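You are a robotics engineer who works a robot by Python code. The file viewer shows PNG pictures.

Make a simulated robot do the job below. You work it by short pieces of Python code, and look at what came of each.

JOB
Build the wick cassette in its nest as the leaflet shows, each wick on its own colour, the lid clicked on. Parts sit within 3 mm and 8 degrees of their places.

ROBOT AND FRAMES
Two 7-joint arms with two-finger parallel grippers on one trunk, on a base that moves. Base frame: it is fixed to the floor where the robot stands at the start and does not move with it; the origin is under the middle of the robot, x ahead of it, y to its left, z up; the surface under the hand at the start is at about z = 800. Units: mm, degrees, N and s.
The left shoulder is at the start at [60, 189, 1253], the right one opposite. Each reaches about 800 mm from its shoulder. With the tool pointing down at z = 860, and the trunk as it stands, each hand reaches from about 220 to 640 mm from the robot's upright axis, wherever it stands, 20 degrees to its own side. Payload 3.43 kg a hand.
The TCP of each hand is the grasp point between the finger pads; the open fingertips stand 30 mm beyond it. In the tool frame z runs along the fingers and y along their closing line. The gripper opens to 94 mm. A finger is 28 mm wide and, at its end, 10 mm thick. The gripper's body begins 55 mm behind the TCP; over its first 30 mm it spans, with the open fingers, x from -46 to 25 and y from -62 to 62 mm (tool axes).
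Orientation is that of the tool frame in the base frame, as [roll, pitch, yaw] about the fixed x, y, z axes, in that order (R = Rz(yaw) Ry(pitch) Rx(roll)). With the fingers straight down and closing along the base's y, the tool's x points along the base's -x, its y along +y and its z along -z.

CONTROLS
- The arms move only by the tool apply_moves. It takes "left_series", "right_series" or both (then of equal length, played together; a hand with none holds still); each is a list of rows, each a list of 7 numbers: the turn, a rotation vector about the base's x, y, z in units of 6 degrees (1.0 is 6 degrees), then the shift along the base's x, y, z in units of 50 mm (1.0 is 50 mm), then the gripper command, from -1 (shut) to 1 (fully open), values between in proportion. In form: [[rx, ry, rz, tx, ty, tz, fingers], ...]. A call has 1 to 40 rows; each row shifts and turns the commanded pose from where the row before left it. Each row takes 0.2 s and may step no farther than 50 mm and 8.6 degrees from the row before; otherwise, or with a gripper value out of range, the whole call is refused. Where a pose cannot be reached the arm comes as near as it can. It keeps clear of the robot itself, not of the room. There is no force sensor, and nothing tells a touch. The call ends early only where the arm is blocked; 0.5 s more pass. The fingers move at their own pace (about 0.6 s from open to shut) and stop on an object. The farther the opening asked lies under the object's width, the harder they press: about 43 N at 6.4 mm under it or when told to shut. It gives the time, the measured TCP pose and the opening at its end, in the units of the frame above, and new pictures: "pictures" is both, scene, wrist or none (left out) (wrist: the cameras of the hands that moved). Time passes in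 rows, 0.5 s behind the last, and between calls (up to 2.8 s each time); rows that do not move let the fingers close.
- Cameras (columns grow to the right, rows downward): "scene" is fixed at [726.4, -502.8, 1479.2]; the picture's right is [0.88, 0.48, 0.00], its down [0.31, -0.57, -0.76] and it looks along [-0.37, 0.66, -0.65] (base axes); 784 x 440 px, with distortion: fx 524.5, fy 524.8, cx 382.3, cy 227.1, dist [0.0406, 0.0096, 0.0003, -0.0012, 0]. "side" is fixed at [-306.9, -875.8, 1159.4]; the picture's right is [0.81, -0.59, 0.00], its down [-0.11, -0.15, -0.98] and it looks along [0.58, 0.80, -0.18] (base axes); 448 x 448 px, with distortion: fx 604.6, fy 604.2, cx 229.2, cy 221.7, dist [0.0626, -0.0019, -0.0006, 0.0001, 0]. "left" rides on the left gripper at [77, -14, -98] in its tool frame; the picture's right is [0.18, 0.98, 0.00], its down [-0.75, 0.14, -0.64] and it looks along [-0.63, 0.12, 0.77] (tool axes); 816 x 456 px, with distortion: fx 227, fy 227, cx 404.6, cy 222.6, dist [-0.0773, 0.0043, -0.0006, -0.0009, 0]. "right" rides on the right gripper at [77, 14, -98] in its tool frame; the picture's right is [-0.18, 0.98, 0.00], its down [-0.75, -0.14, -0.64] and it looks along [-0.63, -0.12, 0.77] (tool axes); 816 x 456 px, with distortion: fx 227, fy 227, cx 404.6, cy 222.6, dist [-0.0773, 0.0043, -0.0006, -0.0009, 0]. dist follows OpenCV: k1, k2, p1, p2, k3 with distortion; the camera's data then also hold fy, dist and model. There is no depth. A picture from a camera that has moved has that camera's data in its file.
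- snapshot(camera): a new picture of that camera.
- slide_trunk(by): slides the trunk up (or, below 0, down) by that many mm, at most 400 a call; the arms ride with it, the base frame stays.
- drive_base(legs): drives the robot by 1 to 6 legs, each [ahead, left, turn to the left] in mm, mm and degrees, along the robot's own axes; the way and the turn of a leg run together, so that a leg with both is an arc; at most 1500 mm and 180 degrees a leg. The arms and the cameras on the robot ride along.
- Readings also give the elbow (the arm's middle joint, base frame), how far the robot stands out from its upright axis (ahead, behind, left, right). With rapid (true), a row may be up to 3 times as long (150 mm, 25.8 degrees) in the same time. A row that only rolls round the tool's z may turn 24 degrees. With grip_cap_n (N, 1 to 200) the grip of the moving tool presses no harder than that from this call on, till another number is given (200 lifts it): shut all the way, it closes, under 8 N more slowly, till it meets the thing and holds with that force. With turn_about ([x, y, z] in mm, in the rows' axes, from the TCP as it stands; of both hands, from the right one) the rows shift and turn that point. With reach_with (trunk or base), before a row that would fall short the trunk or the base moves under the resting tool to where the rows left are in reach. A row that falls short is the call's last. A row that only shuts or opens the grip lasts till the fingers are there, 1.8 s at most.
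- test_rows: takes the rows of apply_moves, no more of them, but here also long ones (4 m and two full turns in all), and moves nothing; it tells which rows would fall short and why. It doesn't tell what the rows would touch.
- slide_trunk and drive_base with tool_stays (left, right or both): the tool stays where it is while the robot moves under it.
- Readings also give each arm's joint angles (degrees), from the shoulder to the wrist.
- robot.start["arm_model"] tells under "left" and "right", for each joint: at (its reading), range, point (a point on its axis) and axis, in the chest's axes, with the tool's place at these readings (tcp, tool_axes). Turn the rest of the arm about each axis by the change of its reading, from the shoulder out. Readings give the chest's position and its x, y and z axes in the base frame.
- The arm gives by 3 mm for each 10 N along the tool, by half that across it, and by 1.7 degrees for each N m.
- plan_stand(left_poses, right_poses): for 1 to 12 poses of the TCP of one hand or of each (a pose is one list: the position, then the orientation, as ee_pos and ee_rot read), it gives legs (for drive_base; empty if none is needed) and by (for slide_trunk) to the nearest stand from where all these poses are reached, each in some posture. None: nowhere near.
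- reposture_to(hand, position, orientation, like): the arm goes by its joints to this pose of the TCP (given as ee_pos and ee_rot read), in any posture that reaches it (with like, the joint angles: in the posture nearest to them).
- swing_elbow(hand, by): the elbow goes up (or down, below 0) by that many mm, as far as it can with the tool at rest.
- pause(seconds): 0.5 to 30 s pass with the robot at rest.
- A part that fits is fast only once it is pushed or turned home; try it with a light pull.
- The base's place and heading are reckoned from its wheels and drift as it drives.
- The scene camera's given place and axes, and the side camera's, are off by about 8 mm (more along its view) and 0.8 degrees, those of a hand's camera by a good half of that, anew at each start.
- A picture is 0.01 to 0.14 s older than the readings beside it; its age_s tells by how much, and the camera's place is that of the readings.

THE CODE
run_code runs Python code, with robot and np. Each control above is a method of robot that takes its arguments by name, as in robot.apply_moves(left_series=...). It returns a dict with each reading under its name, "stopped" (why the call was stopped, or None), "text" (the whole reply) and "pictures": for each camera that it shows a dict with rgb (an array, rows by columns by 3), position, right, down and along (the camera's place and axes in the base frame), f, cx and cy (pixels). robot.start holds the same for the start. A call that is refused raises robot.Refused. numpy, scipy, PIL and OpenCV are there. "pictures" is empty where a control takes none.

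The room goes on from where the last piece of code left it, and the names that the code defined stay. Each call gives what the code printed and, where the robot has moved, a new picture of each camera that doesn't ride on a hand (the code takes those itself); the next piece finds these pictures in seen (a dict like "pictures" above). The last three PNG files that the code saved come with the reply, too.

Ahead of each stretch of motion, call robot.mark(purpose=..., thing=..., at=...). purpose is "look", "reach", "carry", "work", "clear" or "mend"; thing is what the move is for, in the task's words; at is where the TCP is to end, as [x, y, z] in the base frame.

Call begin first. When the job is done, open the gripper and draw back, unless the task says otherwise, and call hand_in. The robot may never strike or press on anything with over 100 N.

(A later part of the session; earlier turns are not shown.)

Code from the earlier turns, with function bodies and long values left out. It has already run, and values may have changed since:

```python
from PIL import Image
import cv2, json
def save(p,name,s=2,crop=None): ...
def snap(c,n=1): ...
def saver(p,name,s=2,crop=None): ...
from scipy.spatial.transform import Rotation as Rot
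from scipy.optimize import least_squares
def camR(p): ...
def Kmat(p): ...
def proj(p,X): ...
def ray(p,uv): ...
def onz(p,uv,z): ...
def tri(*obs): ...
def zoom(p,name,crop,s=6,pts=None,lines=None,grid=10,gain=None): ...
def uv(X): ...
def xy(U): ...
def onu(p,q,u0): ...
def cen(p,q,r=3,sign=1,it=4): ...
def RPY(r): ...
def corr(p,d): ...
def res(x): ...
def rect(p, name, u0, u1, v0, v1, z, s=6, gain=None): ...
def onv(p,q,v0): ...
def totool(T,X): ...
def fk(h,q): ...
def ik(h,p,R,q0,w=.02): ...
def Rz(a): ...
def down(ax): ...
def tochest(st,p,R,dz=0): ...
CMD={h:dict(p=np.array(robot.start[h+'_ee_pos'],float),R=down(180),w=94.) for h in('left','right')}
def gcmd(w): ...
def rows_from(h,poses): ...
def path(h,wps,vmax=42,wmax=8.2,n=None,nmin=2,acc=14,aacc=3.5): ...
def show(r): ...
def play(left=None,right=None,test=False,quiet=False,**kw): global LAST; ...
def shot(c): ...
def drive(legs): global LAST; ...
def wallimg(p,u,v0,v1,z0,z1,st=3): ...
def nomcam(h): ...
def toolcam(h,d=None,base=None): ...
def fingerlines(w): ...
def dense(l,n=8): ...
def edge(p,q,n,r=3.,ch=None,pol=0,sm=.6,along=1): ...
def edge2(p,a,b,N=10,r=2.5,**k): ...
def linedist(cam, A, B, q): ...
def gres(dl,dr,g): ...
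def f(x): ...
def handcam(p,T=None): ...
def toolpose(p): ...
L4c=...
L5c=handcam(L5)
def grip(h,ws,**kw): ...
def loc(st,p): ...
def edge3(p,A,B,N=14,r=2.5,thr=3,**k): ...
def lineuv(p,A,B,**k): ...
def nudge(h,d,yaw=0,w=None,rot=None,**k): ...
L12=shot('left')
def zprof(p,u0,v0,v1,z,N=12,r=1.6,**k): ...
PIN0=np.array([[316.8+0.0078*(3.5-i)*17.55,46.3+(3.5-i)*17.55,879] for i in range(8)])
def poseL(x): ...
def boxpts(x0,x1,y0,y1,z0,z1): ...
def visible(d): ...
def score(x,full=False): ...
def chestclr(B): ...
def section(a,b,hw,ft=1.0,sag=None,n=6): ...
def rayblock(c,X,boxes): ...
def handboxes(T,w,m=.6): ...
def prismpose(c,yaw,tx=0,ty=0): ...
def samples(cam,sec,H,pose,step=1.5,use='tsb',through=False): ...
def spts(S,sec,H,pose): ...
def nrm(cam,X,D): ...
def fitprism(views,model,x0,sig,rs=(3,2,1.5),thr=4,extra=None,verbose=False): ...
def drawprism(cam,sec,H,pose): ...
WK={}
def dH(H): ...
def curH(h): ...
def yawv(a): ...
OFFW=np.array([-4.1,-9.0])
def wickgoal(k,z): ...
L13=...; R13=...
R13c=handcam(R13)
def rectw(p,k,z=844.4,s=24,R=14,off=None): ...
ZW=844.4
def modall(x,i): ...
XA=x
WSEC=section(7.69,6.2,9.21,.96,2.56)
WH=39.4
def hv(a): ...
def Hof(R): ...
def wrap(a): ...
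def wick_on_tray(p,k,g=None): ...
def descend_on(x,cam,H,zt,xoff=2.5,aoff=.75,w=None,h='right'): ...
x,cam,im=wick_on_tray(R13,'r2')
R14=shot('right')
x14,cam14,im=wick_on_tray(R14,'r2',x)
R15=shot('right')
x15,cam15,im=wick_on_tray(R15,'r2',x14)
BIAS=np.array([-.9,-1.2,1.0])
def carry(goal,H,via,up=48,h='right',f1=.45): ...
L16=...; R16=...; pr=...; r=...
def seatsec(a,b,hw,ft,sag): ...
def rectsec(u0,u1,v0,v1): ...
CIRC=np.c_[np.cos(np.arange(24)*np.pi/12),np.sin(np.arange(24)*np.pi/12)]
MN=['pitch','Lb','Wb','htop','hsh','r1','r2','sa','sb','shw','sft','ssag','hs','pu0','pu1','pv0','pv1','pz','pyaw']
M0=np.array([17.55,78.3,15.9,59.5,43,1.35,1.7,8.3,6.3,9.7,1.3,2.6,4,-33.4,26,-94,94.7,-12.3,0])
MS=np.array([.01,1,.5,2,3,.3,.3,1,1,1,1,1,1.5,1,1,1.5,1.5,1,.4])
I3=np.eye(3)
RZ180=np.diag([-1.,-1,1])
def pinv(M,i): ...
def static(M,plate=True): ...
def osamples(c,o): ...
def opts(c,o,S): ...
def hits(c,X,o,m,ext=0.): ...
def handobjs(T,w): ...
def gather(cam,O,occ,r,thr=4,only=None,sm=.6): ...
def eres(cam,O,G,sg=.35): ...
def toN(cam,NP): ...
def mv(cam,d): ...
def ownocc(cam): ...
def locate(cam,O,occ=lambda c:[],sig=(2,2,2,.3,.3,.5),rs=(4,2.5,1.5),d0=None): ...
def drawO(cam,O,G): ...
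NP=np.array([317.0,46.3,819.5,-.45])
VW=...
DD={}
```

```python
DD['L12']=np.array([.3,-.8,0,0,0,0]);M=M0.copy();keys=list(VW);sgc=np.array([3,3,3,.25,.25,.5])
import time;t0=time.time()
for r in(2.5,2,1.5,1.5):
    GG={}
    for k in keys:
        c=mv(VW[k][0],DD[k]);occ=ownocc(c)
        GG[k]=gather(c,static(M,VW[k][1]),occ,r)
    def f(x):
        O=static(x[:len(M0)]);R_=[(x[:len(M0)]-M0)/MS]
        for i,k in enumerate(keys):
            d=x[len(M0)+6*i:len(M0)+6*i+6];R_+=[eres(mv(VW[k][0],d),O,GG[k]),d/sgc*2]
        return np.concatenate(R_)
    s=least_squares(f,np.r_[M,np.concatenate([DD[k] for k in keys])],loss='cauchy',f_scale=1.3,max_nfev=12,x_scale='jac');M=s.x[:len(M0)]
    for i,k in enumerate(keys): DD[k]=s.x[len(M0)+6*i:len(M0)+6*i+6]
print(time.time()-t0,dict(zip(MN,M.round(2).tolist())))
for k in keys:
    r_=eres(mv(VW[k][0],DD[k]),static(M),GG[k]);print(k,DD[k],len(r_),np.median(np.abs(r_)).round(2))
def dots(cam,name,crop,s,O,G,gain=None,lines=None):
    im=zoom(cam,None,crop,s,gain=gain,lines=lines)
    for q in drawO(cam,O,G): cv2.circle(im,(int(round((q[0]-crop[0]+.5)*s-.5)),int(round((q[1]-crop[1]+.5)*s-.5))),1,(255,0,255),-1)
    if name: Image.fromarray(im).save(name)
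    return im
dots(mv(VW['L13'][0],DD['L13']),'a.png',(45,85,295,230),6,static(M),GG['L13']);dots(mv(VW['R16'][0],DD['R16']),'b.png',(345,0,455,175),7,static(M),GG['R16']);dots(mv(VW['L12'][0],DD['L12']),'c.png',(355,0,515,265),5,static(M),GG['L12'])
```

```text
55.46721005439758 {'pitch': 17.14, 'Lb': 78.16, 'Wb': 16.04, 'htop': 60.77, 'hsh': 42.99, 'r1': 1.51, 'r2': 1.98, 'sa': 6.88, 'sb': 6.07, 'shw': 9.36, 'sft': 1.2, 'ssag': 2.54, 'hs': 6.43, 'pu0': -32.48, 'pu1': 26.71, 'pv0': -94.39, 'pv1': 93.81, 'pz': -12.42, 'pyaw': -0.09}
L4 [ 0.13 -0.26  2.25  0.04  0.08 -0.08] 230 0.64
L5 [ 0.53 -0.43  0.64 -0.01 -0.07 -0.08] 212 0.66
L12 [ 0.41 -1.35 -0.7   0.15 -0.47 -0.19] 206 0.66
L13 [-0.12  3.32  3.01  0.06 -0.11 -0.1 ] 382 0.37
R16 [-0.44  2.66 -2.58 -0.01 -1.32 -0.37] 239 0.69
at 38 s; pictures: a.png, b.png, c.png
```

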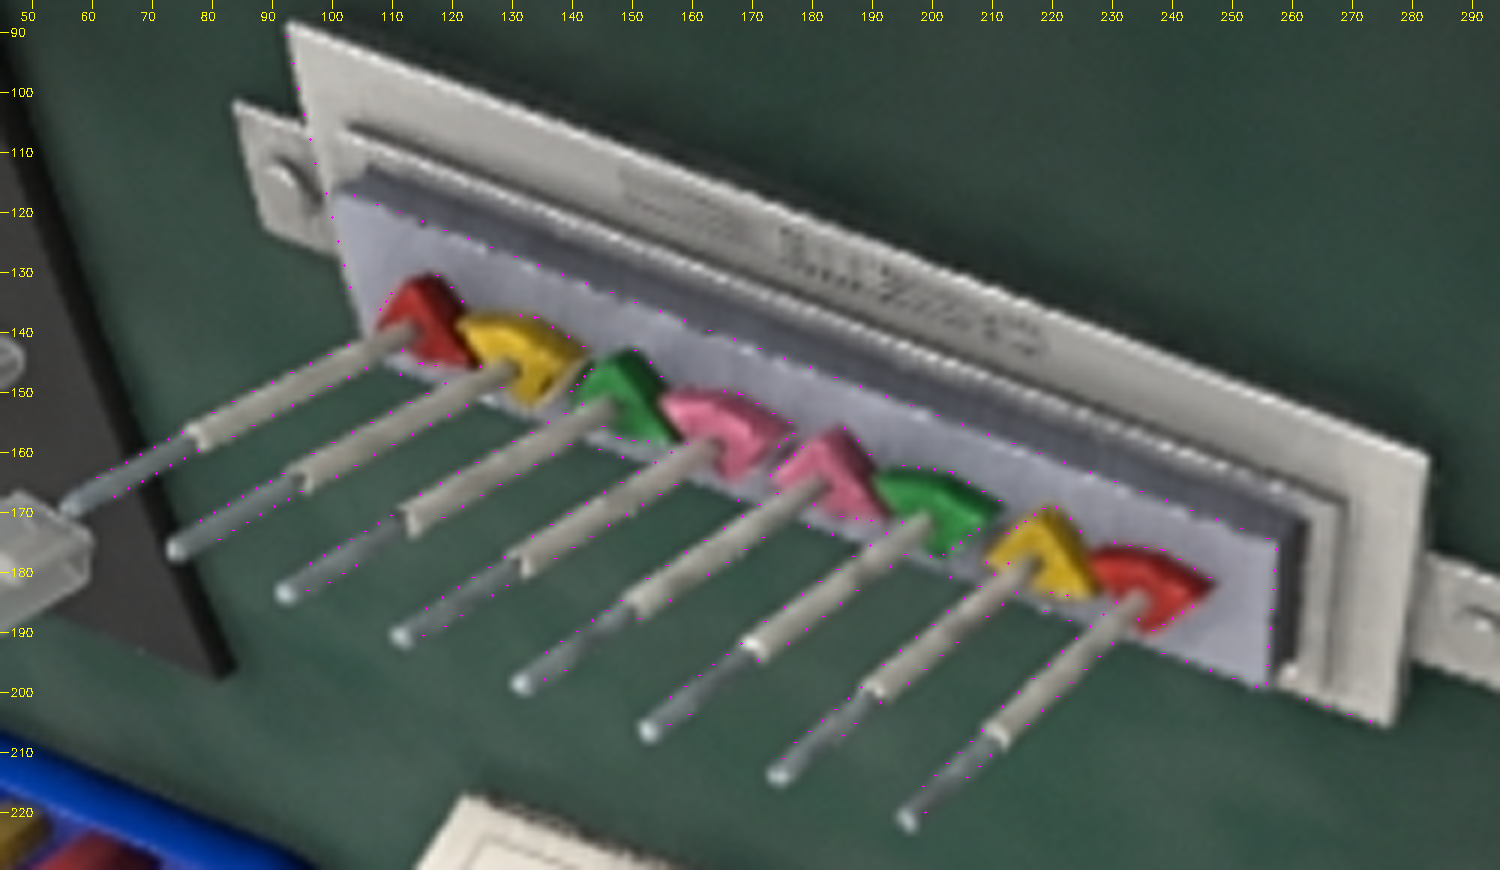

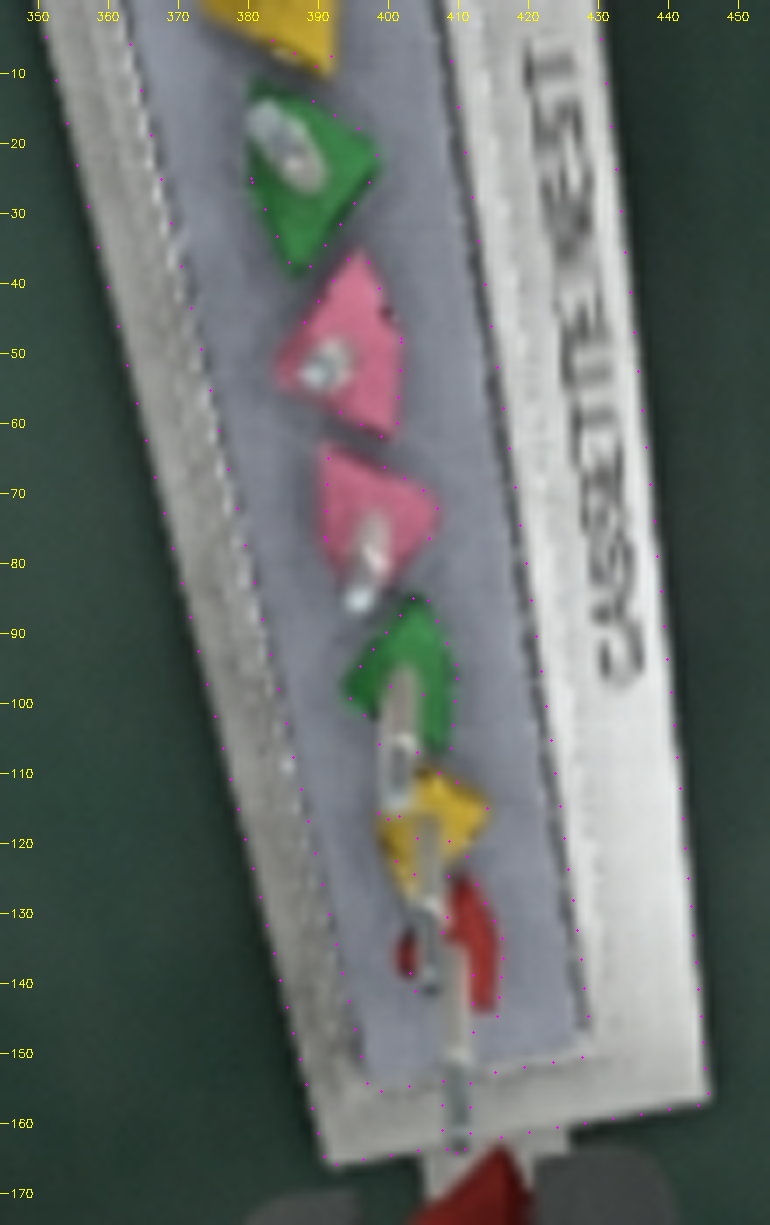

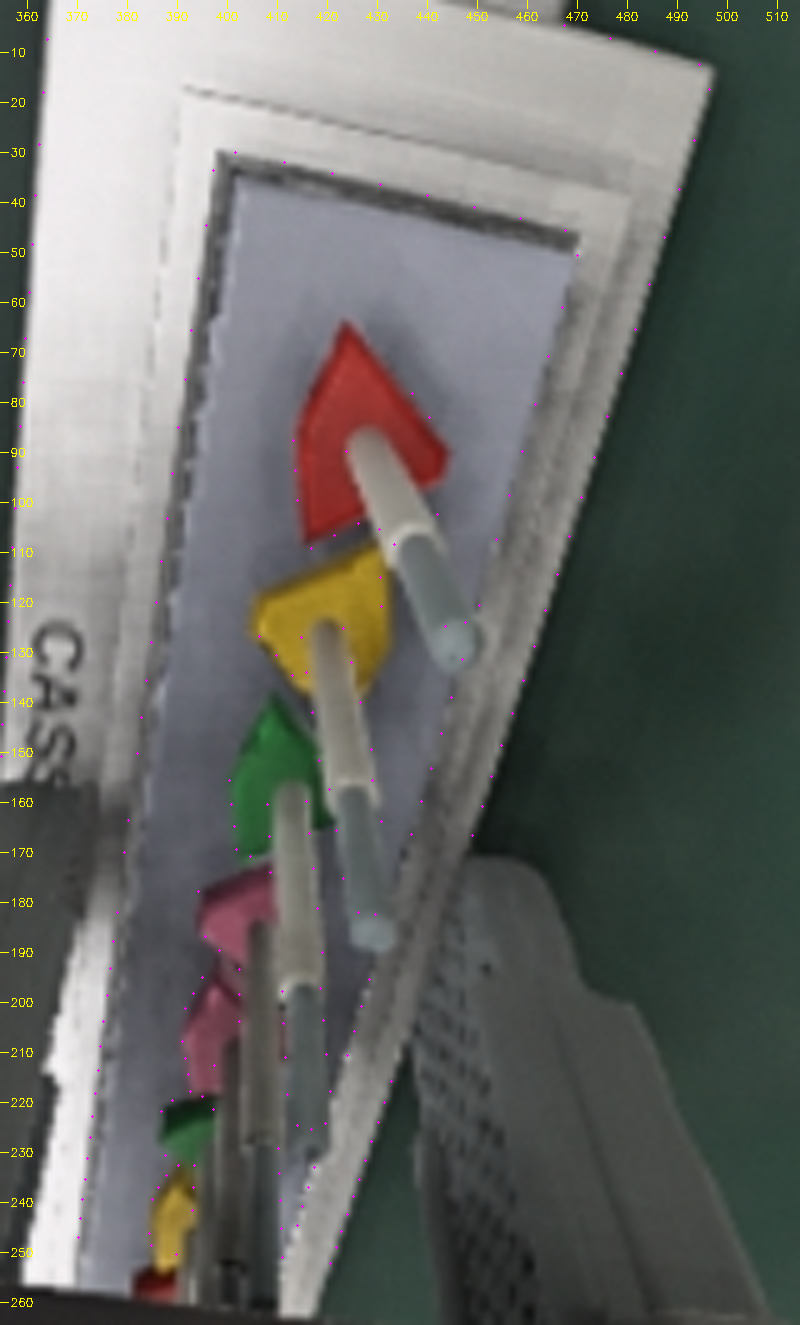

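```python
LUM=np.ones(3)/np.sqrt(3)
def rob(r,c=1.3): return np.sign(r)*c*np.sqrt(np.log1p((r/c)**2))
def static(M,plate=True):
    m=dict(zip(MN,M));O=[]
    O.append(dict(n='base',sec=rectsec(-m['Wb'],m['Wb'],-m['Lb'],m['Lb']),H=9,pose=(np.zeros(3),I3),use='t',step=4,inbright=True,w=.5 if plate else 1))
    O.append(dict(n='plate',sec=rectsec(m['pu0'],m['pu1'],m['pv0'],m['pv1']),H=7,pose=(np.array([0,0,m['pz']]),Rz(m['pyaw'])),use='t' if plate else '',step=4,inbright=True,thr=12))
    ss=seatsec(m['sa'],m['sb'],m['shw'],m['sft'],m['ssag'])
    for i in range(8):
        v=pinv(M,i)
        O.append(dict(n='seat%d'%i,sec=ss,H=m['hs'],pose=(np.array([0,v,m['hs']]),I3 if i%2==0 else RZ180),use='ob',step=2.5,w=.5))
        O.append(dict(n='shank%d'%i,sec=CIRC*1.7,H=43-5,pose=(np.array([0,v,43.]),I3),use='c',step=2.5,pin=i))
        O.append(dict(n='pin%d'%i,sec=CIRC*1.35,H=m['htop']-1.35-43,pose=(np.array([0,v,m['htop']-1.35]),I3),use='ck',step=2,pin=i,r=1.35))
    return O
_os=osamples
def osamples2(c,o):
    S=_os(c,o)
    if 'c' in o['use']:
        cl=(c-o['pose'][0])@o['pose'][1];rho=np.hypot(*cl[:2])/np.linalg.norm(cl);k=int(o['H']*rho/o['step'])
        if k>=2: S=np.vstack([S,[(0,0,z,3,1.3) for z in np.linspace(.08,.85,k)]])
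    return S
def opts2(c,o,S):
    X,D=opts(c,o,S);k=S[:,3]==3
    if k.any(): X[k]=o['pose'][0]-np.outer(S[k,2]*o['H'],o['pose'][1][:,2]);D[k]=o['pose'][1][:,2]
    return X,D
def gather(cam,O,occ,r,thr=4,only=None,sm=.6):
    c=cam['position'];out=[];hh,ww=cam['rgb'].shape[:2]
    for j,o in enumerate(O):
        if not o['use'] or (only and not only(o)): continue
        S=osamples2(c,o)
        if not len(S): continue
        X,D=opts2(c,o,S);q,n=nrm(cam,X,D);ok=(q[:,0]>4)&(q[:,0]<ww-5)&(q[:,1]>4)&(q[:,1]<hh-5)&(((X-c)@cam['along'])>20)
        mm=np.linalg.norm(o['pose'][0]-c)/cam['f']*1.5;ex=(o['sec'][0,0] if 'pin' in o else 0)
        for o2 in O+occ:
            if o2 is o or o2['n']=='plate' or (o2['n']=='base' and o['n']!='plate') or o2.get('clear'): continue
            if 'pin' in o and o2.get('pin')==o['pin']: continue
            if o2['n'].startswith('seat') and o['n'] not in('base','plate') and not o['n'].startswith('seat'): continue
            if o2['n'].startswith('seat') and o['n'].startswith('seat'): ok&=~hits(c,X,o2,mm*.7,.03);continue
            if o2['n']=='f' and o.get('held'): ok&=~hits(c,X,o2,.5,-.004);continue
            if 'pin' in o2 and o.get('on')==o2['pin']:
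                if o2['n'][0]=='s': continue
            ok&=~hits(c,X,o2,mm+ex*.7,.5 if ('pin' in o2 and 'pin' in o) else 0)
        if not ok.any(): continue
        S,X,D,q,n=S[ok],X[ok],D[ok],q[ok],n[ok]
        if 'pin' in o:
            sd=np.cross(D,X-c);sd/=np.linalg.norm(sd,axis=1)[:,None];hw=np.abs(((proj(cam,X+sd*ex)-q)*n).sum(1))[:,None]+.15
            rr=float(min(r,max(1.,.85*hw.mean())));k=S[:,3]==3
            e,st=edge(cam,q,n,rr,sm=sm,along=0)
            if k.any():
                e1,s1=edge(cam,(q+n*hw)[k],n[k],rr,sm=sm);e2,s2=edge(cam,(q-n*hw)[k],n[k],rr,sm=sm)
                e[k]=(e1+e2)/2;st[k]=np.minimum(s1,s2)*(np.abs(np.linalg.norm(e1-e2,axis=1)-2*hw[k,0])<1.0+.15*hw[k,0])
        elif o.get('inbright'):
            out_=np.cross(D,o['pose'][1][:,2]);n=n*np.sign(((proj(cam,X+out_*.1)-q)*n).sum(1))[:,None]
            e,st=edge(cam,q,n,r,sm=sm,ch=LUM,pol=-1)
        else: e,st=edge(cam,q,n,r,sm=sm,ch=o.get('ch'))
        m=st>o.get('thr',thr)
        if m.any(): out.append((j,S[m],e[m],n[m]))
    return out
def eres(cam,O,G,sg=.35):
    if not G: return np.zeros(0)
    X=np.vstack([opts2(cam['position'],O[j],S)[0] for j,S,e,n in G]);e=np.vstack([g[2] for g in G]);n=np.vstack([g[3] for g in G]);w=np.concatenate([S[:,4]*O[j].get('w',1) for j,S,e,n in G])
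    return ((proj(cam,X)-e)*n).sum(1)*w/sg
def drawO(cam,O,G): return np.vstack([proj(cam,opts2(cam['position'],O[j],S)[0]) for j,S,e,n in G])
M1=M.copy();M1[1]=78;M1[2]=15.9;M1[12]=5.5;M1[7]=7.6;MS[0]=.3;MS[1]=.1;M=M1.copy()
DD['R16'][3:5]=0;DD['L12'][3:5]=0;sgc=np.array([2,2,2,.12,.12,.3])
for r in(2,1.5,1.5):
    GG={}
    for k in keys:
        c=mv(VW[k][0],DD[k]);GG[k]=gather(c,static(M,VW[k][1]),ownocc(c),r)
    def f(x):
        O=static(x[:len(M0)]);R_=[(x[:len(M0)]-M1)/MS]
        for i,k in enumerate(keys):
            d=x[len(M0)+6*i:len(M0)+6*i+6];R_+=[rob(eres(mv(VW[k][0],d),O,GG[k]))*.6,d/sgc]
        return np.concatenate(R_)
    s=least_squares(f,np.r_[M,np.concatenate([DD[k] for k in keys])],max_nfev=6,x_scale='jac');M=s.x[:len(M0)]
    for i,k in enumerate(keys): DD[k]=s.x[len(M0)+6*i:len(M0)+6*i+6]
print(dict(zip(MN,M.round(2).tolist())))
def bygroup(cam,O,G):
    out={}
    for g in G:
        n=O[g[0]]['n'].rstrip('01234567');out.setdefault(n,[]).extend(eres(cam,O,[g])*.35/O[g[0]].get('w',1)/g[1][:,4])
    return {k:(len(v),round(float(np.median(np.abs(v))),2)) for k,v in out.items()}
for k in keys: print(k,DD[k],bygroup(mv(VW[k][0],DD[k]),static(M),GG[k]))
dots(mv(VW['L13'][0],DD['L13']),'a.png',(45,85,295,230),6,static(M),GG['L13']);dots(mv(VW['R16'][0],DD['R16']),'b.png',(345,0,455,175),7,static(M),GG['R16']);dots(mv(VW['L12'][0],DD['L12']),'c.png',(355,0,515,265),5,static(M),GG['L12'])
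```

```text
{'pitch': 17.06, 'Lb': 77.96, 'Wb': 15.35, 'htop': 61.39, 'hsh': 42.99, 'r1': 1.51, 'r2': 1.98, 'sa': 7.23, 'sb': 6.37, 'shw': 9.34, 'sft': 1.16, 'ssag': 2.49, 'hs': 5.59, 'pu0': -33.83, 'pu1': 26.23, 'pv0': -94.43, 'pv1': 95.31, 'pz': -12.7, 'pyaw': 0.12}
L4 [ 0.22 -0.49  0.07 -0.09 -0.01  0.01] {'base': (78, 0.38), 'seat': (71, 0.4), 'shank': (26, 0.15), 'pin': (27, 0.44)}
L5 [ 0.57 -0.7  -0.52 -0.    0.01  0.04] {'base': (45, 0.38), 'seat': (70, 0.34), 'shank': (37, 0.09), 'pin': (22, 0.08)}
L12 [-0.5  -0.02  0.96  0.02  0.08 -0.03] {'base': (40, 0.43), 'plate': (55, 0.09), 'seat': (57, 0.3), 'shank': (13, 0.15), 'pin': (10, 0.36)}
L13 [ 0.62  2.54  1.94 -0.04  0.01 -0.14] {'base': (63, 0.44), 'plate': (73, 0.09), 'seat': (87, 0.18), 'shank': (85, 0.08), 'pin': (54, 0.16)}
R16 [-1.13  2.41  1.05  0.   -0.06 -0.08] {'base': (52, 0.53), 'plate': (79, 0.09), 'seat': (81, 0.3), 'pin': (7, 0.37), 'shank': (5, 0.15)}
at 38 s; pictures: a.png, b.png, c.png
```

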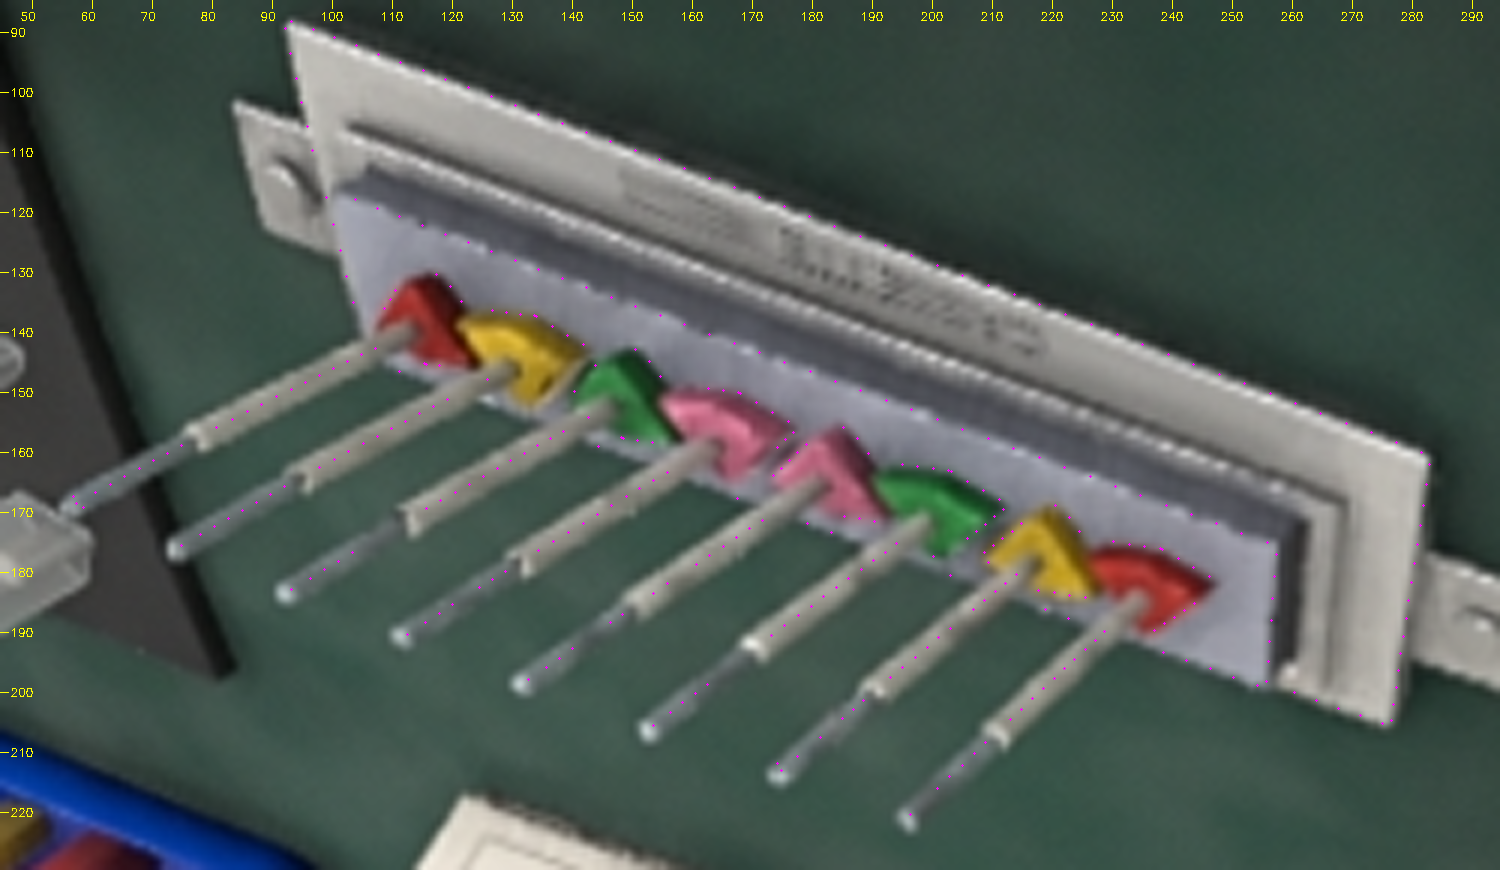

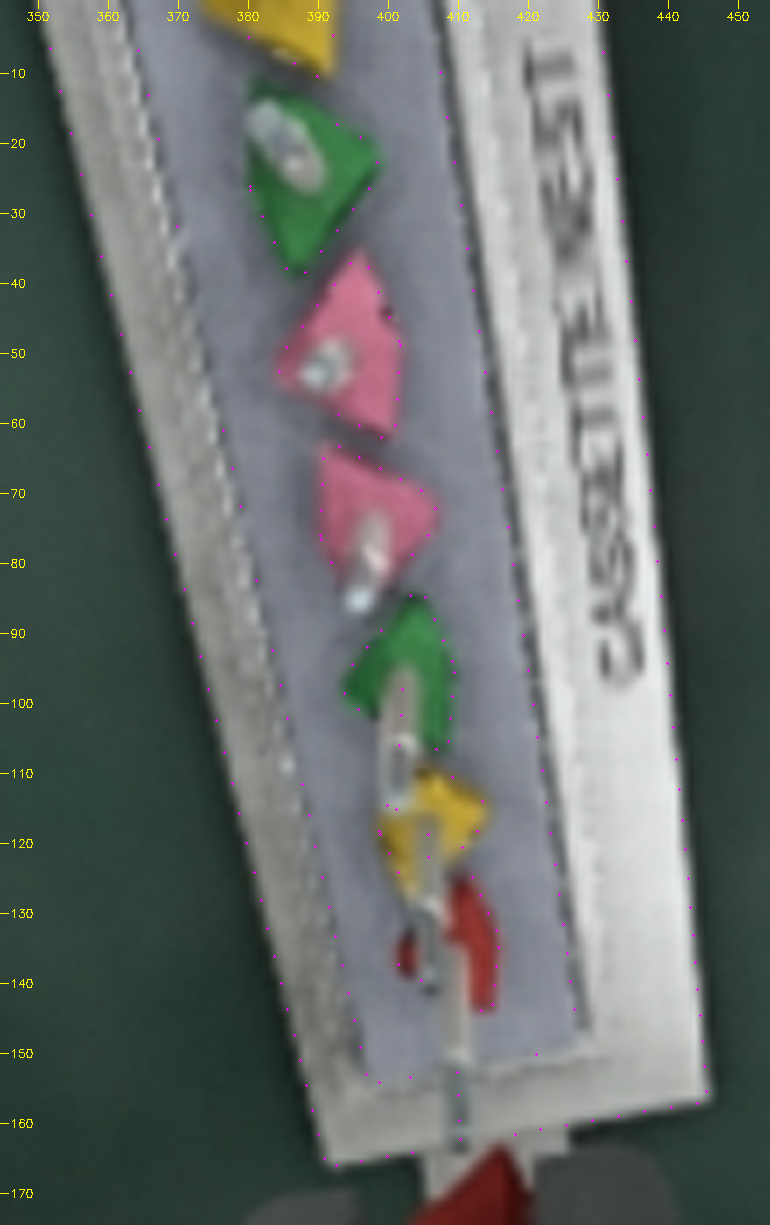

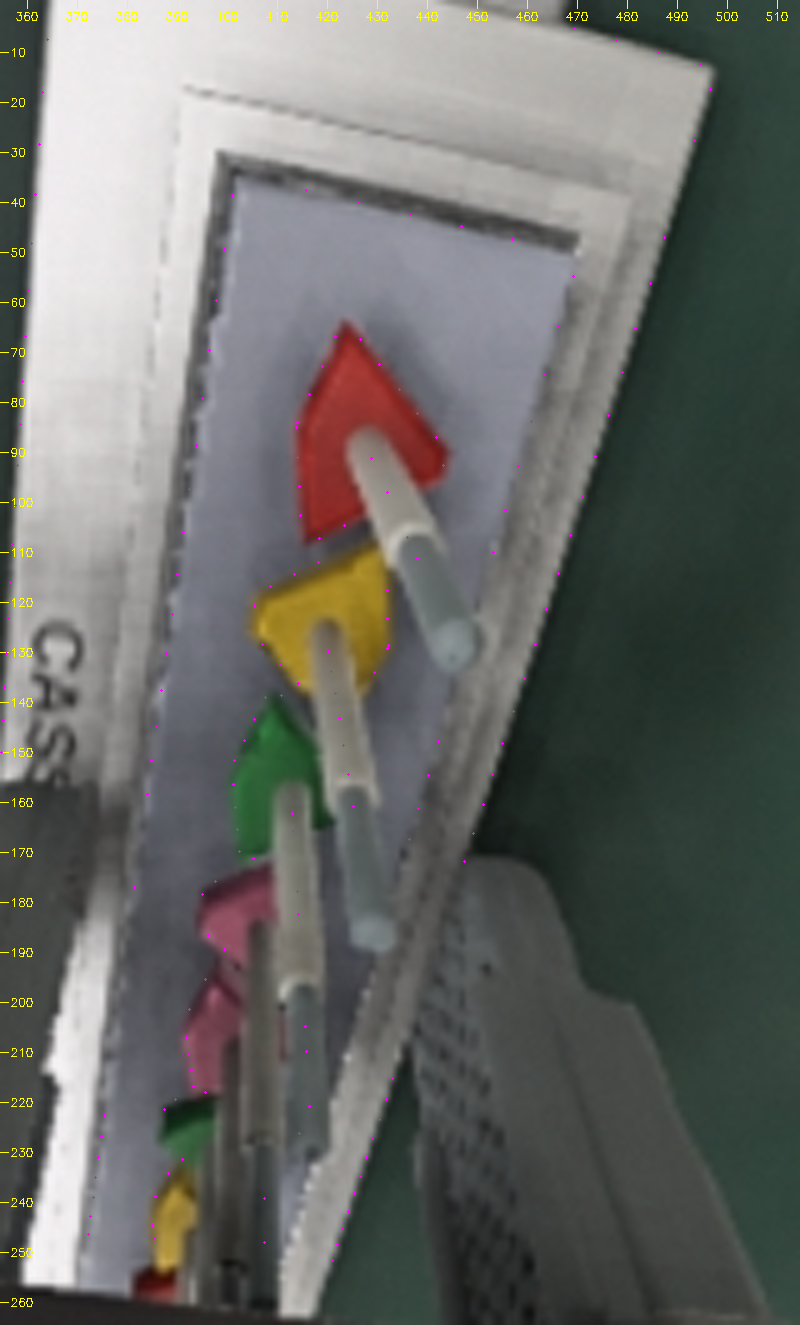

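```python
def STAT():
    O=static(M);O[0]['w']=.25
    for o in O:
        if o['n'].startswith('seat'): o['w']=.4
    return O
def locate(cam,O,occ=lambda c:[],sig=(2,2,2,.12,.12,.3),rs=(4,2.2,1.5),d0=None):
    d=np.zeros(6) if d0 is None else np.array(d0,float);sig=np.array(sig,float);dp=d.copy()
    for it,r in enumerate(rs):
        c=mv(cam,d);G=gather(c,O,ownocc(c)+occ(c),r,only=(lambda o:o['n']=='plate' or o['n'].startswith('seat')) if r>2.5 else None)
        s=least_squares(lambda d:np.r_[rob(eres(mv(cam,d),O,G),max(1.2,r*.8))*.6,(d-dp)/sig],d);d=s.x
    return mv(cam,d),d,G,np.sqrt(np.diag(np.linalg.inv(s.jac.T@s.jac)))
def round_corners(sec,c):
    out=[];n=len(sec)
    for i in range(n):
        if i in(1,n-2):
            a=sec[i-1]-sec[i];b=sec[i+1]-sec[i];out+=[sec[i]+a/np.linalg.norm(a)*c,sec[i]+b/np.linalg.norm(b)*c]
        else: out.append(sec[i])
    return np.array(out)
def part(x,sec,H,name='wick',use='tsb',**k):
    """x: bottom centre u,v,z, yaw, tilt about u, tilt about v"""
    R=Rot.from_rotvec(np.radians([x[4],x[5],0])).as_matrix()@Rz(x[3])
    return dict(n=name,sec=sec,H=H,pose=(np.array(x[:3])+R[:,2]*H,R),use=use,step=1.2,**k)
def fitpart(cams,mk,x0,sig,occ,rs=(3,2,1.5),extra=None,thr=4):
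    x=np.array(x0,float);x0=x.copy();sig=np.array(sig,float)
    for r in rs:
        GS=[gather(c,[mk(x,k)],oc,r,thr=thr) for k,(c,oc) in enumerate(zip(cams,occ))]
        s=least_squares(lambda x:np.concatenate([rob(eres(c,[mk(x,k)],G),max(1.2,r*.7))*.7*c.get('wt',1) for k,(c,G) in enumerate(zip(cams,GS))]+[(x-x0)/sig]+([extra(x)] if extra else [])),x);x=s.x
    return x,np.sqrt(np.diag(np.linalg.inv(s.jac.T@s.jac))),GS
def pview(cam,o,G,half=(32,40),s=9,gain=None,c0=None,extra=None):
    q=proj(cam,(o['pose'][0]-o['pose'][1][:,2]*o['H']*.75) if c0 is None else c0)[0].astype(int)
    q[0]=np.clip(q[0],half[0],cam['rgb'].shape[1]-half[0]);q[1]=np.clip(q[1],half[1],cam['rgb'].shape[0]-half[1])
    crop=(q[0]-half[0],q[1]-half[1],q[0]+half[0],q[1]+half[1])
    im=zoom(cam,None,crop,s,gain=gain,lines=extra);T=lambda q:(int(round((q[0]-crop[0]+.5)*s-.5)),int(round((q[1]-crop[1]+.5)*s-.5)))
    if G:
        for a in drawO(cam,[o],G): cv2.circle(im,T(a),2,(0,255,255),-1)
        for g in G:
            for a in g[2]: cv2.circle(im,T(a),1,(255,255,0),-1)
    return im
# corner rounding of the wick from the tray picture
camT=R13c;occT=handobjs(R13c['T'],26.8)
def mkw(x,k): 
    return part([*xy([x[5+3*k],x[6+3*k],ZW-x[4]]),x[7+3*k]+12.8,0,0],round_corners(section(x[0],6.2,x[1],x[2],x[3]),x[-1]),x[4])
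xs,sd,GS=fitpart([camT]*6,mkw,np.r_[XA,.6],[1,1,1,1,2]+[1,1,5]*6+[.5],[occT]*6,rs=(1.5,1.5));print(xs[:5],xs[-1],sd[:5],sd[-1])
WSEC=round_corners(section(xs[0],6.2,xs[1],xs[2],xs[3]),max(xs[-1],.1));WH=xs[4]
DL=DD['L13'].copy();LN0=toN(handcam(L13),NP)
def leftcam(p): 
    q=dict(LN0);q['rgb']=p['rgb'];return q
O=STAT()
cR,dR,GR,sdR=locate(toN(handcam(R16),NP),O,d0=DD['R16']*[1,1,1,0,0,1]);print('R',dR,sdR,bygroup(cR,O,GR))
rocc=handobjs(cR['T'],13.4)
cL,dL,GL,sdL=locate(leftcam(L16),O,occ=lambda c:rocc,d0=DL,rs=(2,1.5),sig=(1,1,1,.1,.1,.1));print('L',dL,sdL,bygroup(cL,O,GL))
T=cR['T'];x0=np.r_[T[0]+T[1]@[-2.5,.75,53.4],0,0,0];print('tool',T[0],np.degrees(np.arctan2(T[1][1,0],T[1][0,0])),'pred',x0)
mk=lambda x,k:part(x,WSEC,WH,held=True)
xw,sd,GS=fitpart([cR,cL],mk,x0,[1.5,1.5,1.5,3,1,1],[rocc+O[2:],rocc+ownocc(cL)]);print('wick',xw,sd,'pin',pinv(M,0))
Image.fromarray(np.hstack([pview(cR,mk(xw,0),GS[0],gain=(0,1.6)),pview(cL,mk(xw,0),GS[1],gain=(0,1.3))])).save('a.png')
```

```text
[ 7.64  9.27  0.91  2.48 39.2 ] 0.08061776583816348 [0.09 0.08 0.12 0.09 0.25] 0.0832107303285774
R [-1.12  2.45  1.01 -0.   -0.04 -0.08] [0.07 0.19 0.42 0.11 0.09 0.09] {'base': (53, 0.57), 'plate': (79, 0.09), 'seat': (81, 0.31), 'pin': (8, 0.3), 'shank': (5, 0.15)}
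L [-0.01  3.27  2.08 -0.07 -0.01 -0.17] [0.21 0.21 0.26 0.07 0.09 0.07] {'base': (64, 0.34), 'plate': (73, 0.11), 'seat': (86, 0.19), 'shank': (87, 0.1), 'pin': (43, 0.15)}
tool [  0.05  63.08 126.02] -90.25204741417069 pred [-0.74 65.47 72.62  0.    0.    0.  ]
wick [-0.75 66.13 71.82  1.82 -0.01 -0.51] [0.1  0.11 0.12 0.65 0.34 0.4 ] pin 59.70791460022946
at 38 s; pictures: a.png
```

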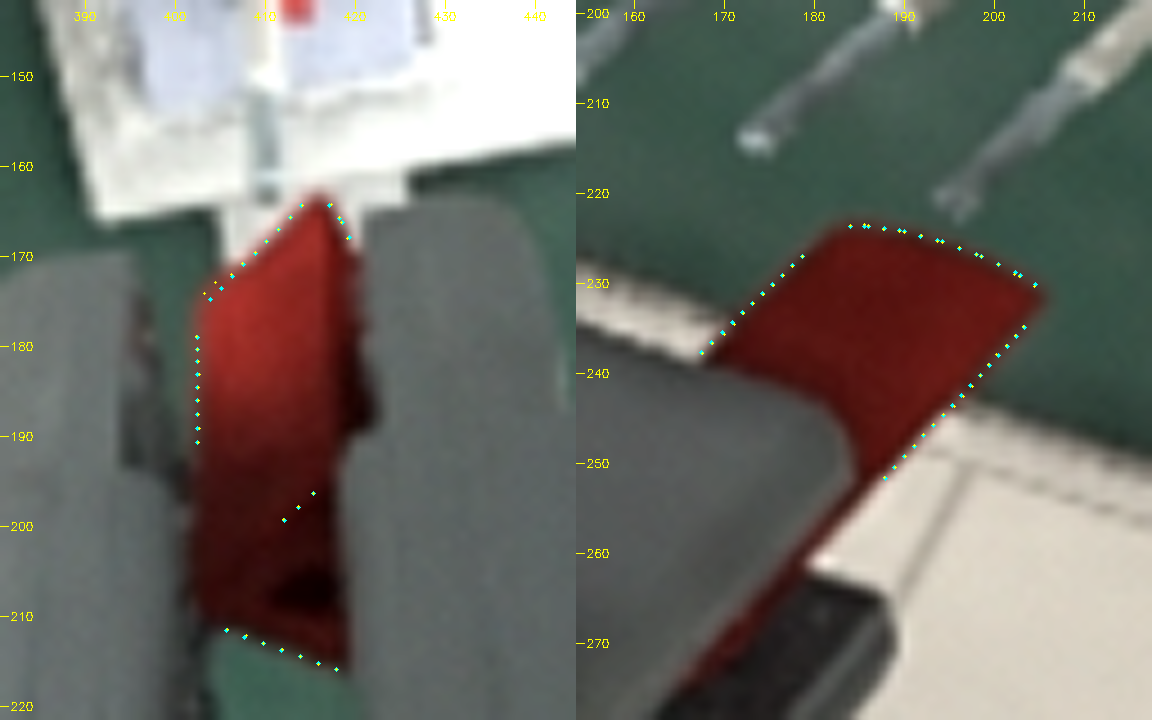

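```python
PLACED=[]   # objects already on the base (occluders)
DRL=dR.copy();DL=dL.copy();HIST=[]
def cams_at_nest(extra_occ=[]):
    global DRL,DL
    pR=shot('right');pL=shot('left');O=STAT()
    cR,dR,GR,sdR=locate(toN(handcam(pR),NP),O,occ=lambda c:PLACED+[dict(o,pose=(c['T'][0]+c['T'][1]@o['pose'][0],c['T'][1]@o['pose'][1])) for o in extra_occ],d0=DRL*[1,1,1,0,0,1],sig=(1.5,1.5,1.5,.12,.12,.2))
    rocc=handobjs(cR['T'],pR['w']);held=[dict(o,pose=(cR['T'][0]+cR['T'][1]@o['pose'][0],cR['T'][1]@o['pose'][1])) for o in extra_occ]
    cL,dL,GL,sdL=locate(leftcam(pL),O,occ=lambda c:rocc+PLACED+held,d0=DL,rs=(2.6,1.8,1.5),sig=(1,1,1,.08,.08,.08))
    DL=dL*[1,1,1,1,1,1];DRL=.6*DRL+.4*dR
    print(' R',dR,sdR[:3],{k:v[1] for k,v in bygroup(cR,O,GR).items()});print(' L',dL,{k:v[1] for k,v in bygroup(cL,O,GL).items()})
    return cR,cL,rocc,O
def intool(T,o): return dict(o,pose=((o['pose'][0]-T[0])@T[1],T[1].T@o['pose'][1]),use='')
def xfrom(o):
    R=o['pose'][1];b=o['pose'][0]-R[:,2]*o['H'];return np.r_[b,np.degrees(np.arctan2(R[1,0],R[0,0])),np.degrees(-R[1,2]),np.degrees(R[0,2])]
def fromtool(T,o): return dict(o,pose=(T[0]+T[1]@o['pose'][0],T[1]@o['pose'][1]))
HELD=intool(cR['T'],mk(xw,0))
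def see_wick(i,name='a.png',sig=(1,1,1,2,.7,.7)):
    global HELD,CUR
    cR,cL,rocc,O=cams_at_nest([HELD]);x0=xfrom(fromtool(cR['T'],HELD));x0[3]=(i%2)*180+wrap(x0[3]-(i%2)*180)
    mk=lambda x,k:part(x,WSEC,WH,held=True,on=i)
    xw,sd,GS=fitpart([cR,cL],mk,x0,sig,[rocc+O[2:]+PLACED,rocc+ownocc(cL)+[o for o in O[2:] if o.get('pin')!=i]+PLACED])
    o=mk(xw,0);HELD=intool(cR['T'],o);tgt=np.array([.2*(1-2*(i%2)),pinv(M,i)])
    print(' wick off u,v',(xw[:2]-tgt).round(2),'z %.2f yaw %.2f tilt'%(xw[2],wrap(xw[3]-(i%2)*180)),xw[4:].round(2),'sd',sd,'\n  in tool',((xw[:3]-cR['T'][0])@cR['T'][1]).round(2),'tool',cR['T'][0].round(2),'cmd',(uv(CMD['right']['p'])-NP[:3]).round(2))
    ax=[proj(c,np.array([[0,pinv(M,i),z] for z in(5,30,61,100)])) for c in(cR,cL)]
    Image.fromarray(np.hstack([pview(cR,o,GS[0],gain=(0,1.6)),pview(cL,o,GS[1],gain=(0,1.3))])).save(name)
    CUR=dict(x=xw,T=cR['T'],tgt=tgt,yaw=(i%2)*180,cR=cR,cL=cL);HIST.append((i,xw.copy(),cR['T'],CMD['right']['p'].copy()))
    return xw
def correction(z,gain=1.,yawgain=1.,tilt=None):
    """tool shift (table axes) and turn that bring the held part's bottom centre to the target at height z"""
    x,T=CUR['x'],CUR['T'];dy=-wrap(x[3]-CUR['yaw'])*yawgain;Q=Rz(dy)
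    if tilt is not None: Q=Rot.from_rotvec(np.radians([tilt[0],tilt[1],0])).as_matrix()@Q
    b=T[0]+Q@(x[:3]-T[0]);goal=np.r_[x[:2]+(CUR['tgt']-x[:2])*gain,z];return Rz(NP[3])@(goal-b),dy
CUR=dict(x=xw,T=cR['T'],tgt=np.array([.2,pinv(M,0)]),yaw=0)
d,dy=correction(M[3]+2.3);print(d,dy)
pr=nudge('right',d,dy,vmax=6,acc=4)
robot.mark(purpose='carry',thing='first red wick',at=pr[-1][0].tolist())
r=play(right=pr);xw=see_wick(0)
```

```text
[ 0.81 -6.45 -8.13] -1.8176711438077575
t 38.9 stopped None
  left uv [216.  242.8 913.1] -cmd [-2.   2.8  1.1] rot-cmd [-0.18  0.13  0.1 ] w 46.0 q [-5.9, 22.2, 56.6, 107.2, -0.5, -5.7, -5.9]
  right uv [318.2  99.8 934.9] -cmd [-1.5 -0.2 -0.4] rot-cmd [-0.08 -0.12  0.02] w 13.4 q [-35.7, 31.4, 38.0, 103.9, -2.4, 6.7, -22.2]
 R [-0.03  2.73  1.37 -0.01  0.01 -0.05] [0.06 0.18 0.4 ] {'base': 0.41, 'plate': 0.07, 'seat': 0.37, 'shank': 0.12, 'pin': 0.42}
 L [-0.12  3.5   2.23 -0.1  -0.01 -0.2 ] {'base': 0.43, 'plate': 0.1, 'seat': 0.15, 'shank': 0.11, 'pin': 0.16}
 wick off u,v [-0.3  -0.69] z 62.85 yaw -0.05 tilt [-0.07 -0.85] sd [0.1  0.11 0.12 0.65 0.32 0.37] 
  in tool [-3.17  0.74 54.19] tool [  0.39  55.94 117.05] cmd [  2.73  53.68 115.77]
at 39 s; pictures: scene, side, a.png
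```

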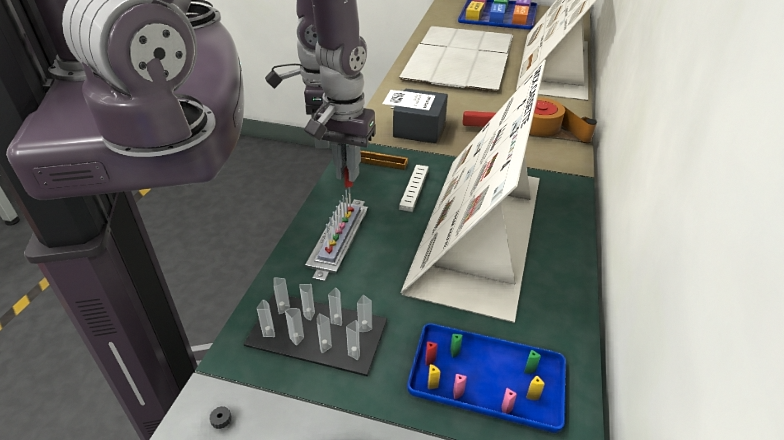

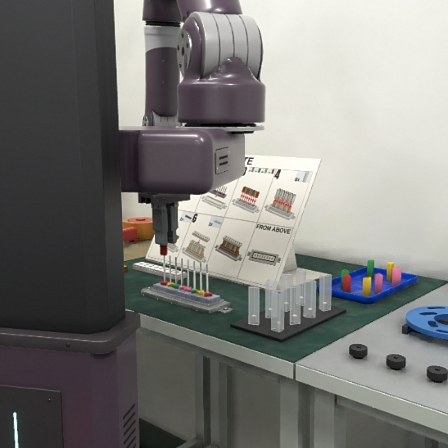

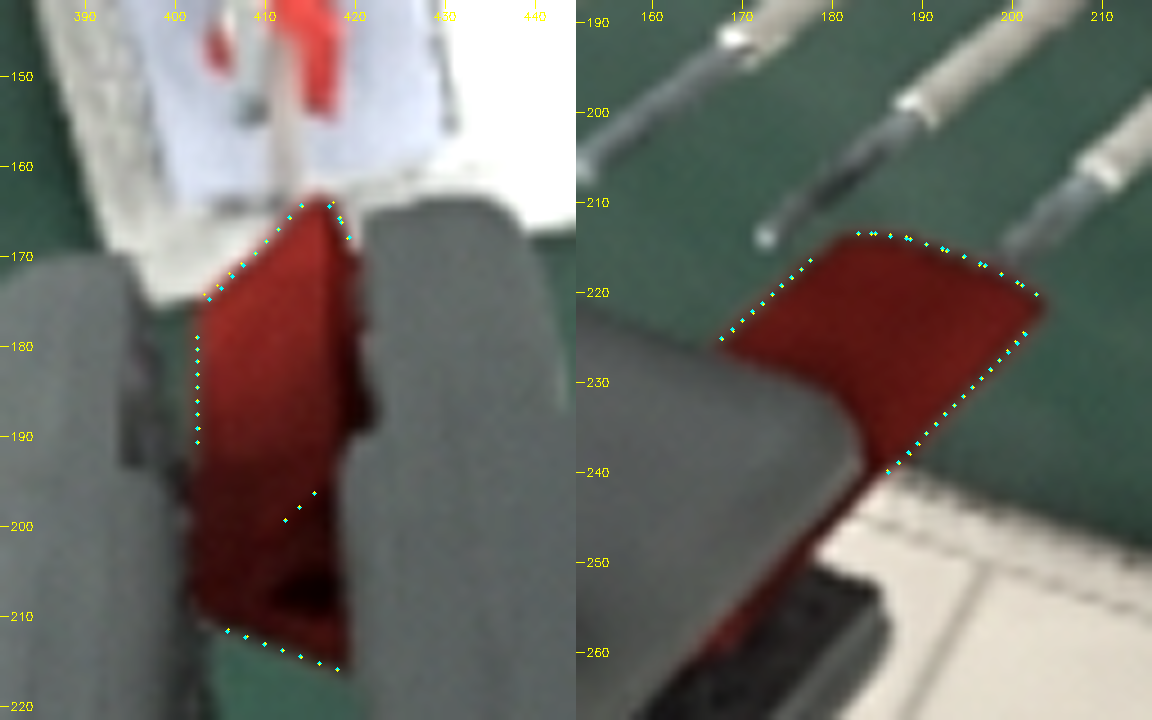

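```python
def thread(d,dy,first=.5,step=4.,h='right',w=None):
    c=CMD[h];R=Rz(dy)@c['R'];w=c['w'] if w is None else w;n=max(1,int(np.ceil((-d[2]-first)/step)))
    zs=np.r_[-first,np.linspace(-first,d[2],n+1)[1:]]
    return [(c['p']+xy([d[0],d[1],z]),R,w) for z in zs]
d,dy=correction(M[3]-10);print(d,dy)
pr=thread(d,dy,first=.3,step=3)
robot.mark(purpose='carry',thing='first red wick',at=pr[-1][0].tolist())
r=play(right=pr);xw=see_wick(0)
```

```text
[  0.31   0.69 -11.46] 0.05404903424445706
t 40.2 stopped None
  left uv [216.  242.9 913.1] -cmd [-2.   2.9  1.1] rot-cmd [-0.18  0.13  0.1 ] w 46.0 q [-5.9, 22.2, 56.6, 107.2, -0.5, -5.7, -5.9]
  right uv [318.   98.7 922.4] -cmd [-2.1 -2.  -1.4] rot-cmd [-0.18 -0.13 -0.04] w 13.4 q [-35.8, 33.5, 38.6, 102.3, -3.0, 5.6, -21.7]
 R [-0.09  3.21  0.81 -0.    0.06 -0.05] [0.06 0.17 0.38] {'base': 0.56, 'plate': 0.11, 'seat': 0.36, 'shank': 0.11, 'pin': 0.24}
 L [-0.11  3.61  2.3  -0.13 -0.01 -0.25] {'base': 0.42, 'plate': 0.09, 'seat': 0.19, 'shank': 0.12, 'pin': 0.19}
 wick off u,v [ 0.1  -0.37] z 50.99 yaw -0.36 tilt [-0.26 -0.84] sd [0.1  0.12 0.14 0.68 0.34 0.41] 
  in tool [-3.18  0.59 54.38] tool [  0.7   56.35 105.38] cmd [  3.04  54.37 104.31]
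at 40 s; pictures: scene, side, a.png
```

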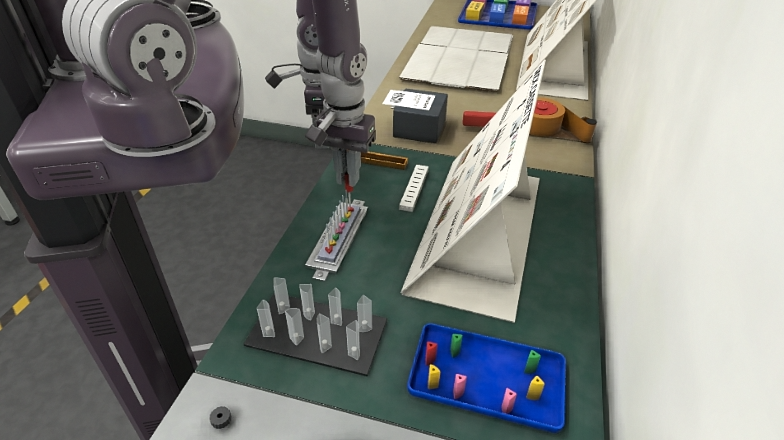

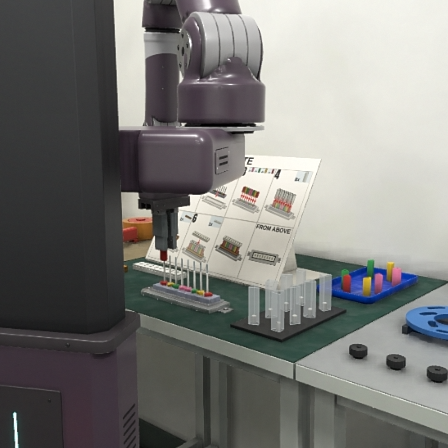

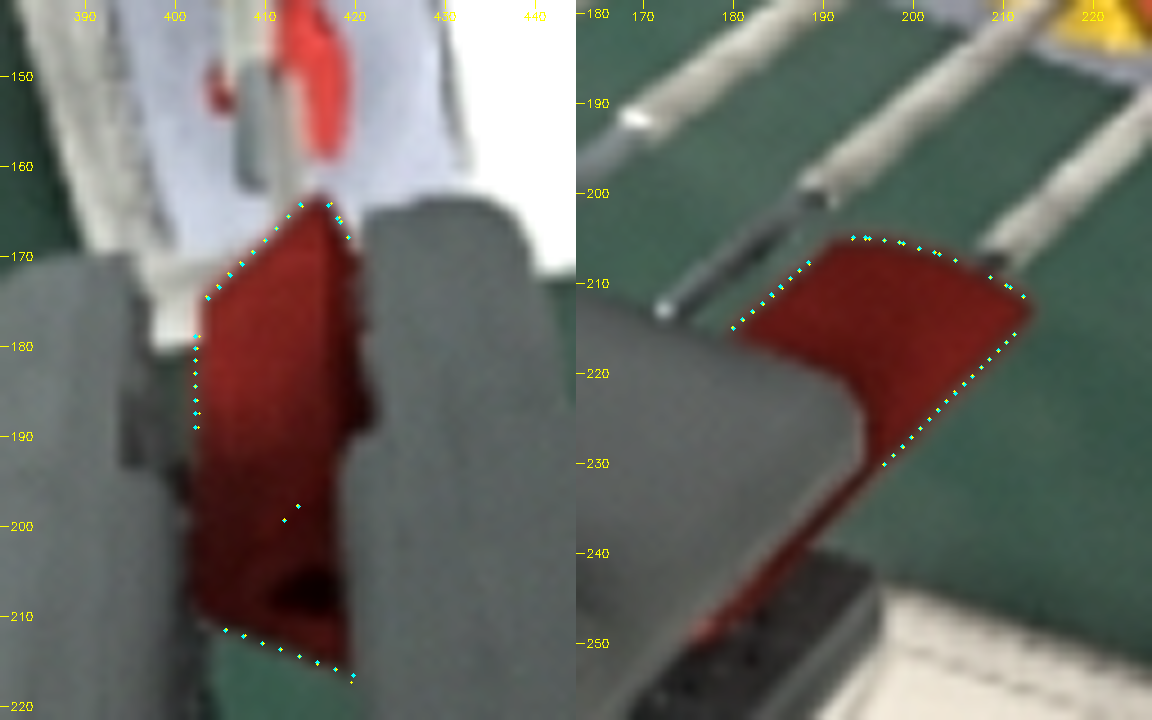

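```python
d,dy=correction(37.5,yawgain=0);print(d,dy)
pr=thread(d,dy,first=2,step=3)
robot.mark(purpose='carry',thing='first red wick',at=pr[-1][0].tolist())
r=play(right=pr);xw=see_wick(0)
```

```text
[ -0.1    0.37 -13.49] 0.0
t 41.5 stopped None
  left uv [216.  242.9 913.1] -cmd [-2.   2.9  1.1] rot-cmd [-0.18  0.13  0.1 ] w 46.0 q [-5.9, 22.2, 56.6, 107.2, -0.5, -5.7, -5.9]
  right uv [318.8 100.4 910.3] -cmd [-1.2 -0.7 -0. ] rot-cmd [-0.26 -0.25 -0.04] w 13.4 q [-35.8, 35.9, 39.3, 100.5, -3.6, 4.4, -21.0]
 R [-1.25  2.11  0.69 -0.05  0.16 -0.05] [0.06 0.17 0.36] {'base': 0.32, 'plate': 0.11, 'seat': 0.4, 'shank': 0.4, 'pin': 0.51}
 L [-0.14  3.78  2.43 -0.14 -0.02 -0.29] {'base': 0.45, 'plate': 0.09, 'seat': 0.17, 'shank': 0.09, 'pin': 0.18}
 wick off u,v [-0.23 -0.18] z 37.31 yaw -0.33 tilt [-0.33 -0.66] sd [0.12 0.14 0.16 0.74 0.41 0.44] 
  in tool [-3.15  0.74 54.16] tool [ 0.59 56.64 91.48] cmd [ 2.95 54.74 90.82]
at 42 s; pictures: scene, side, a.png
```

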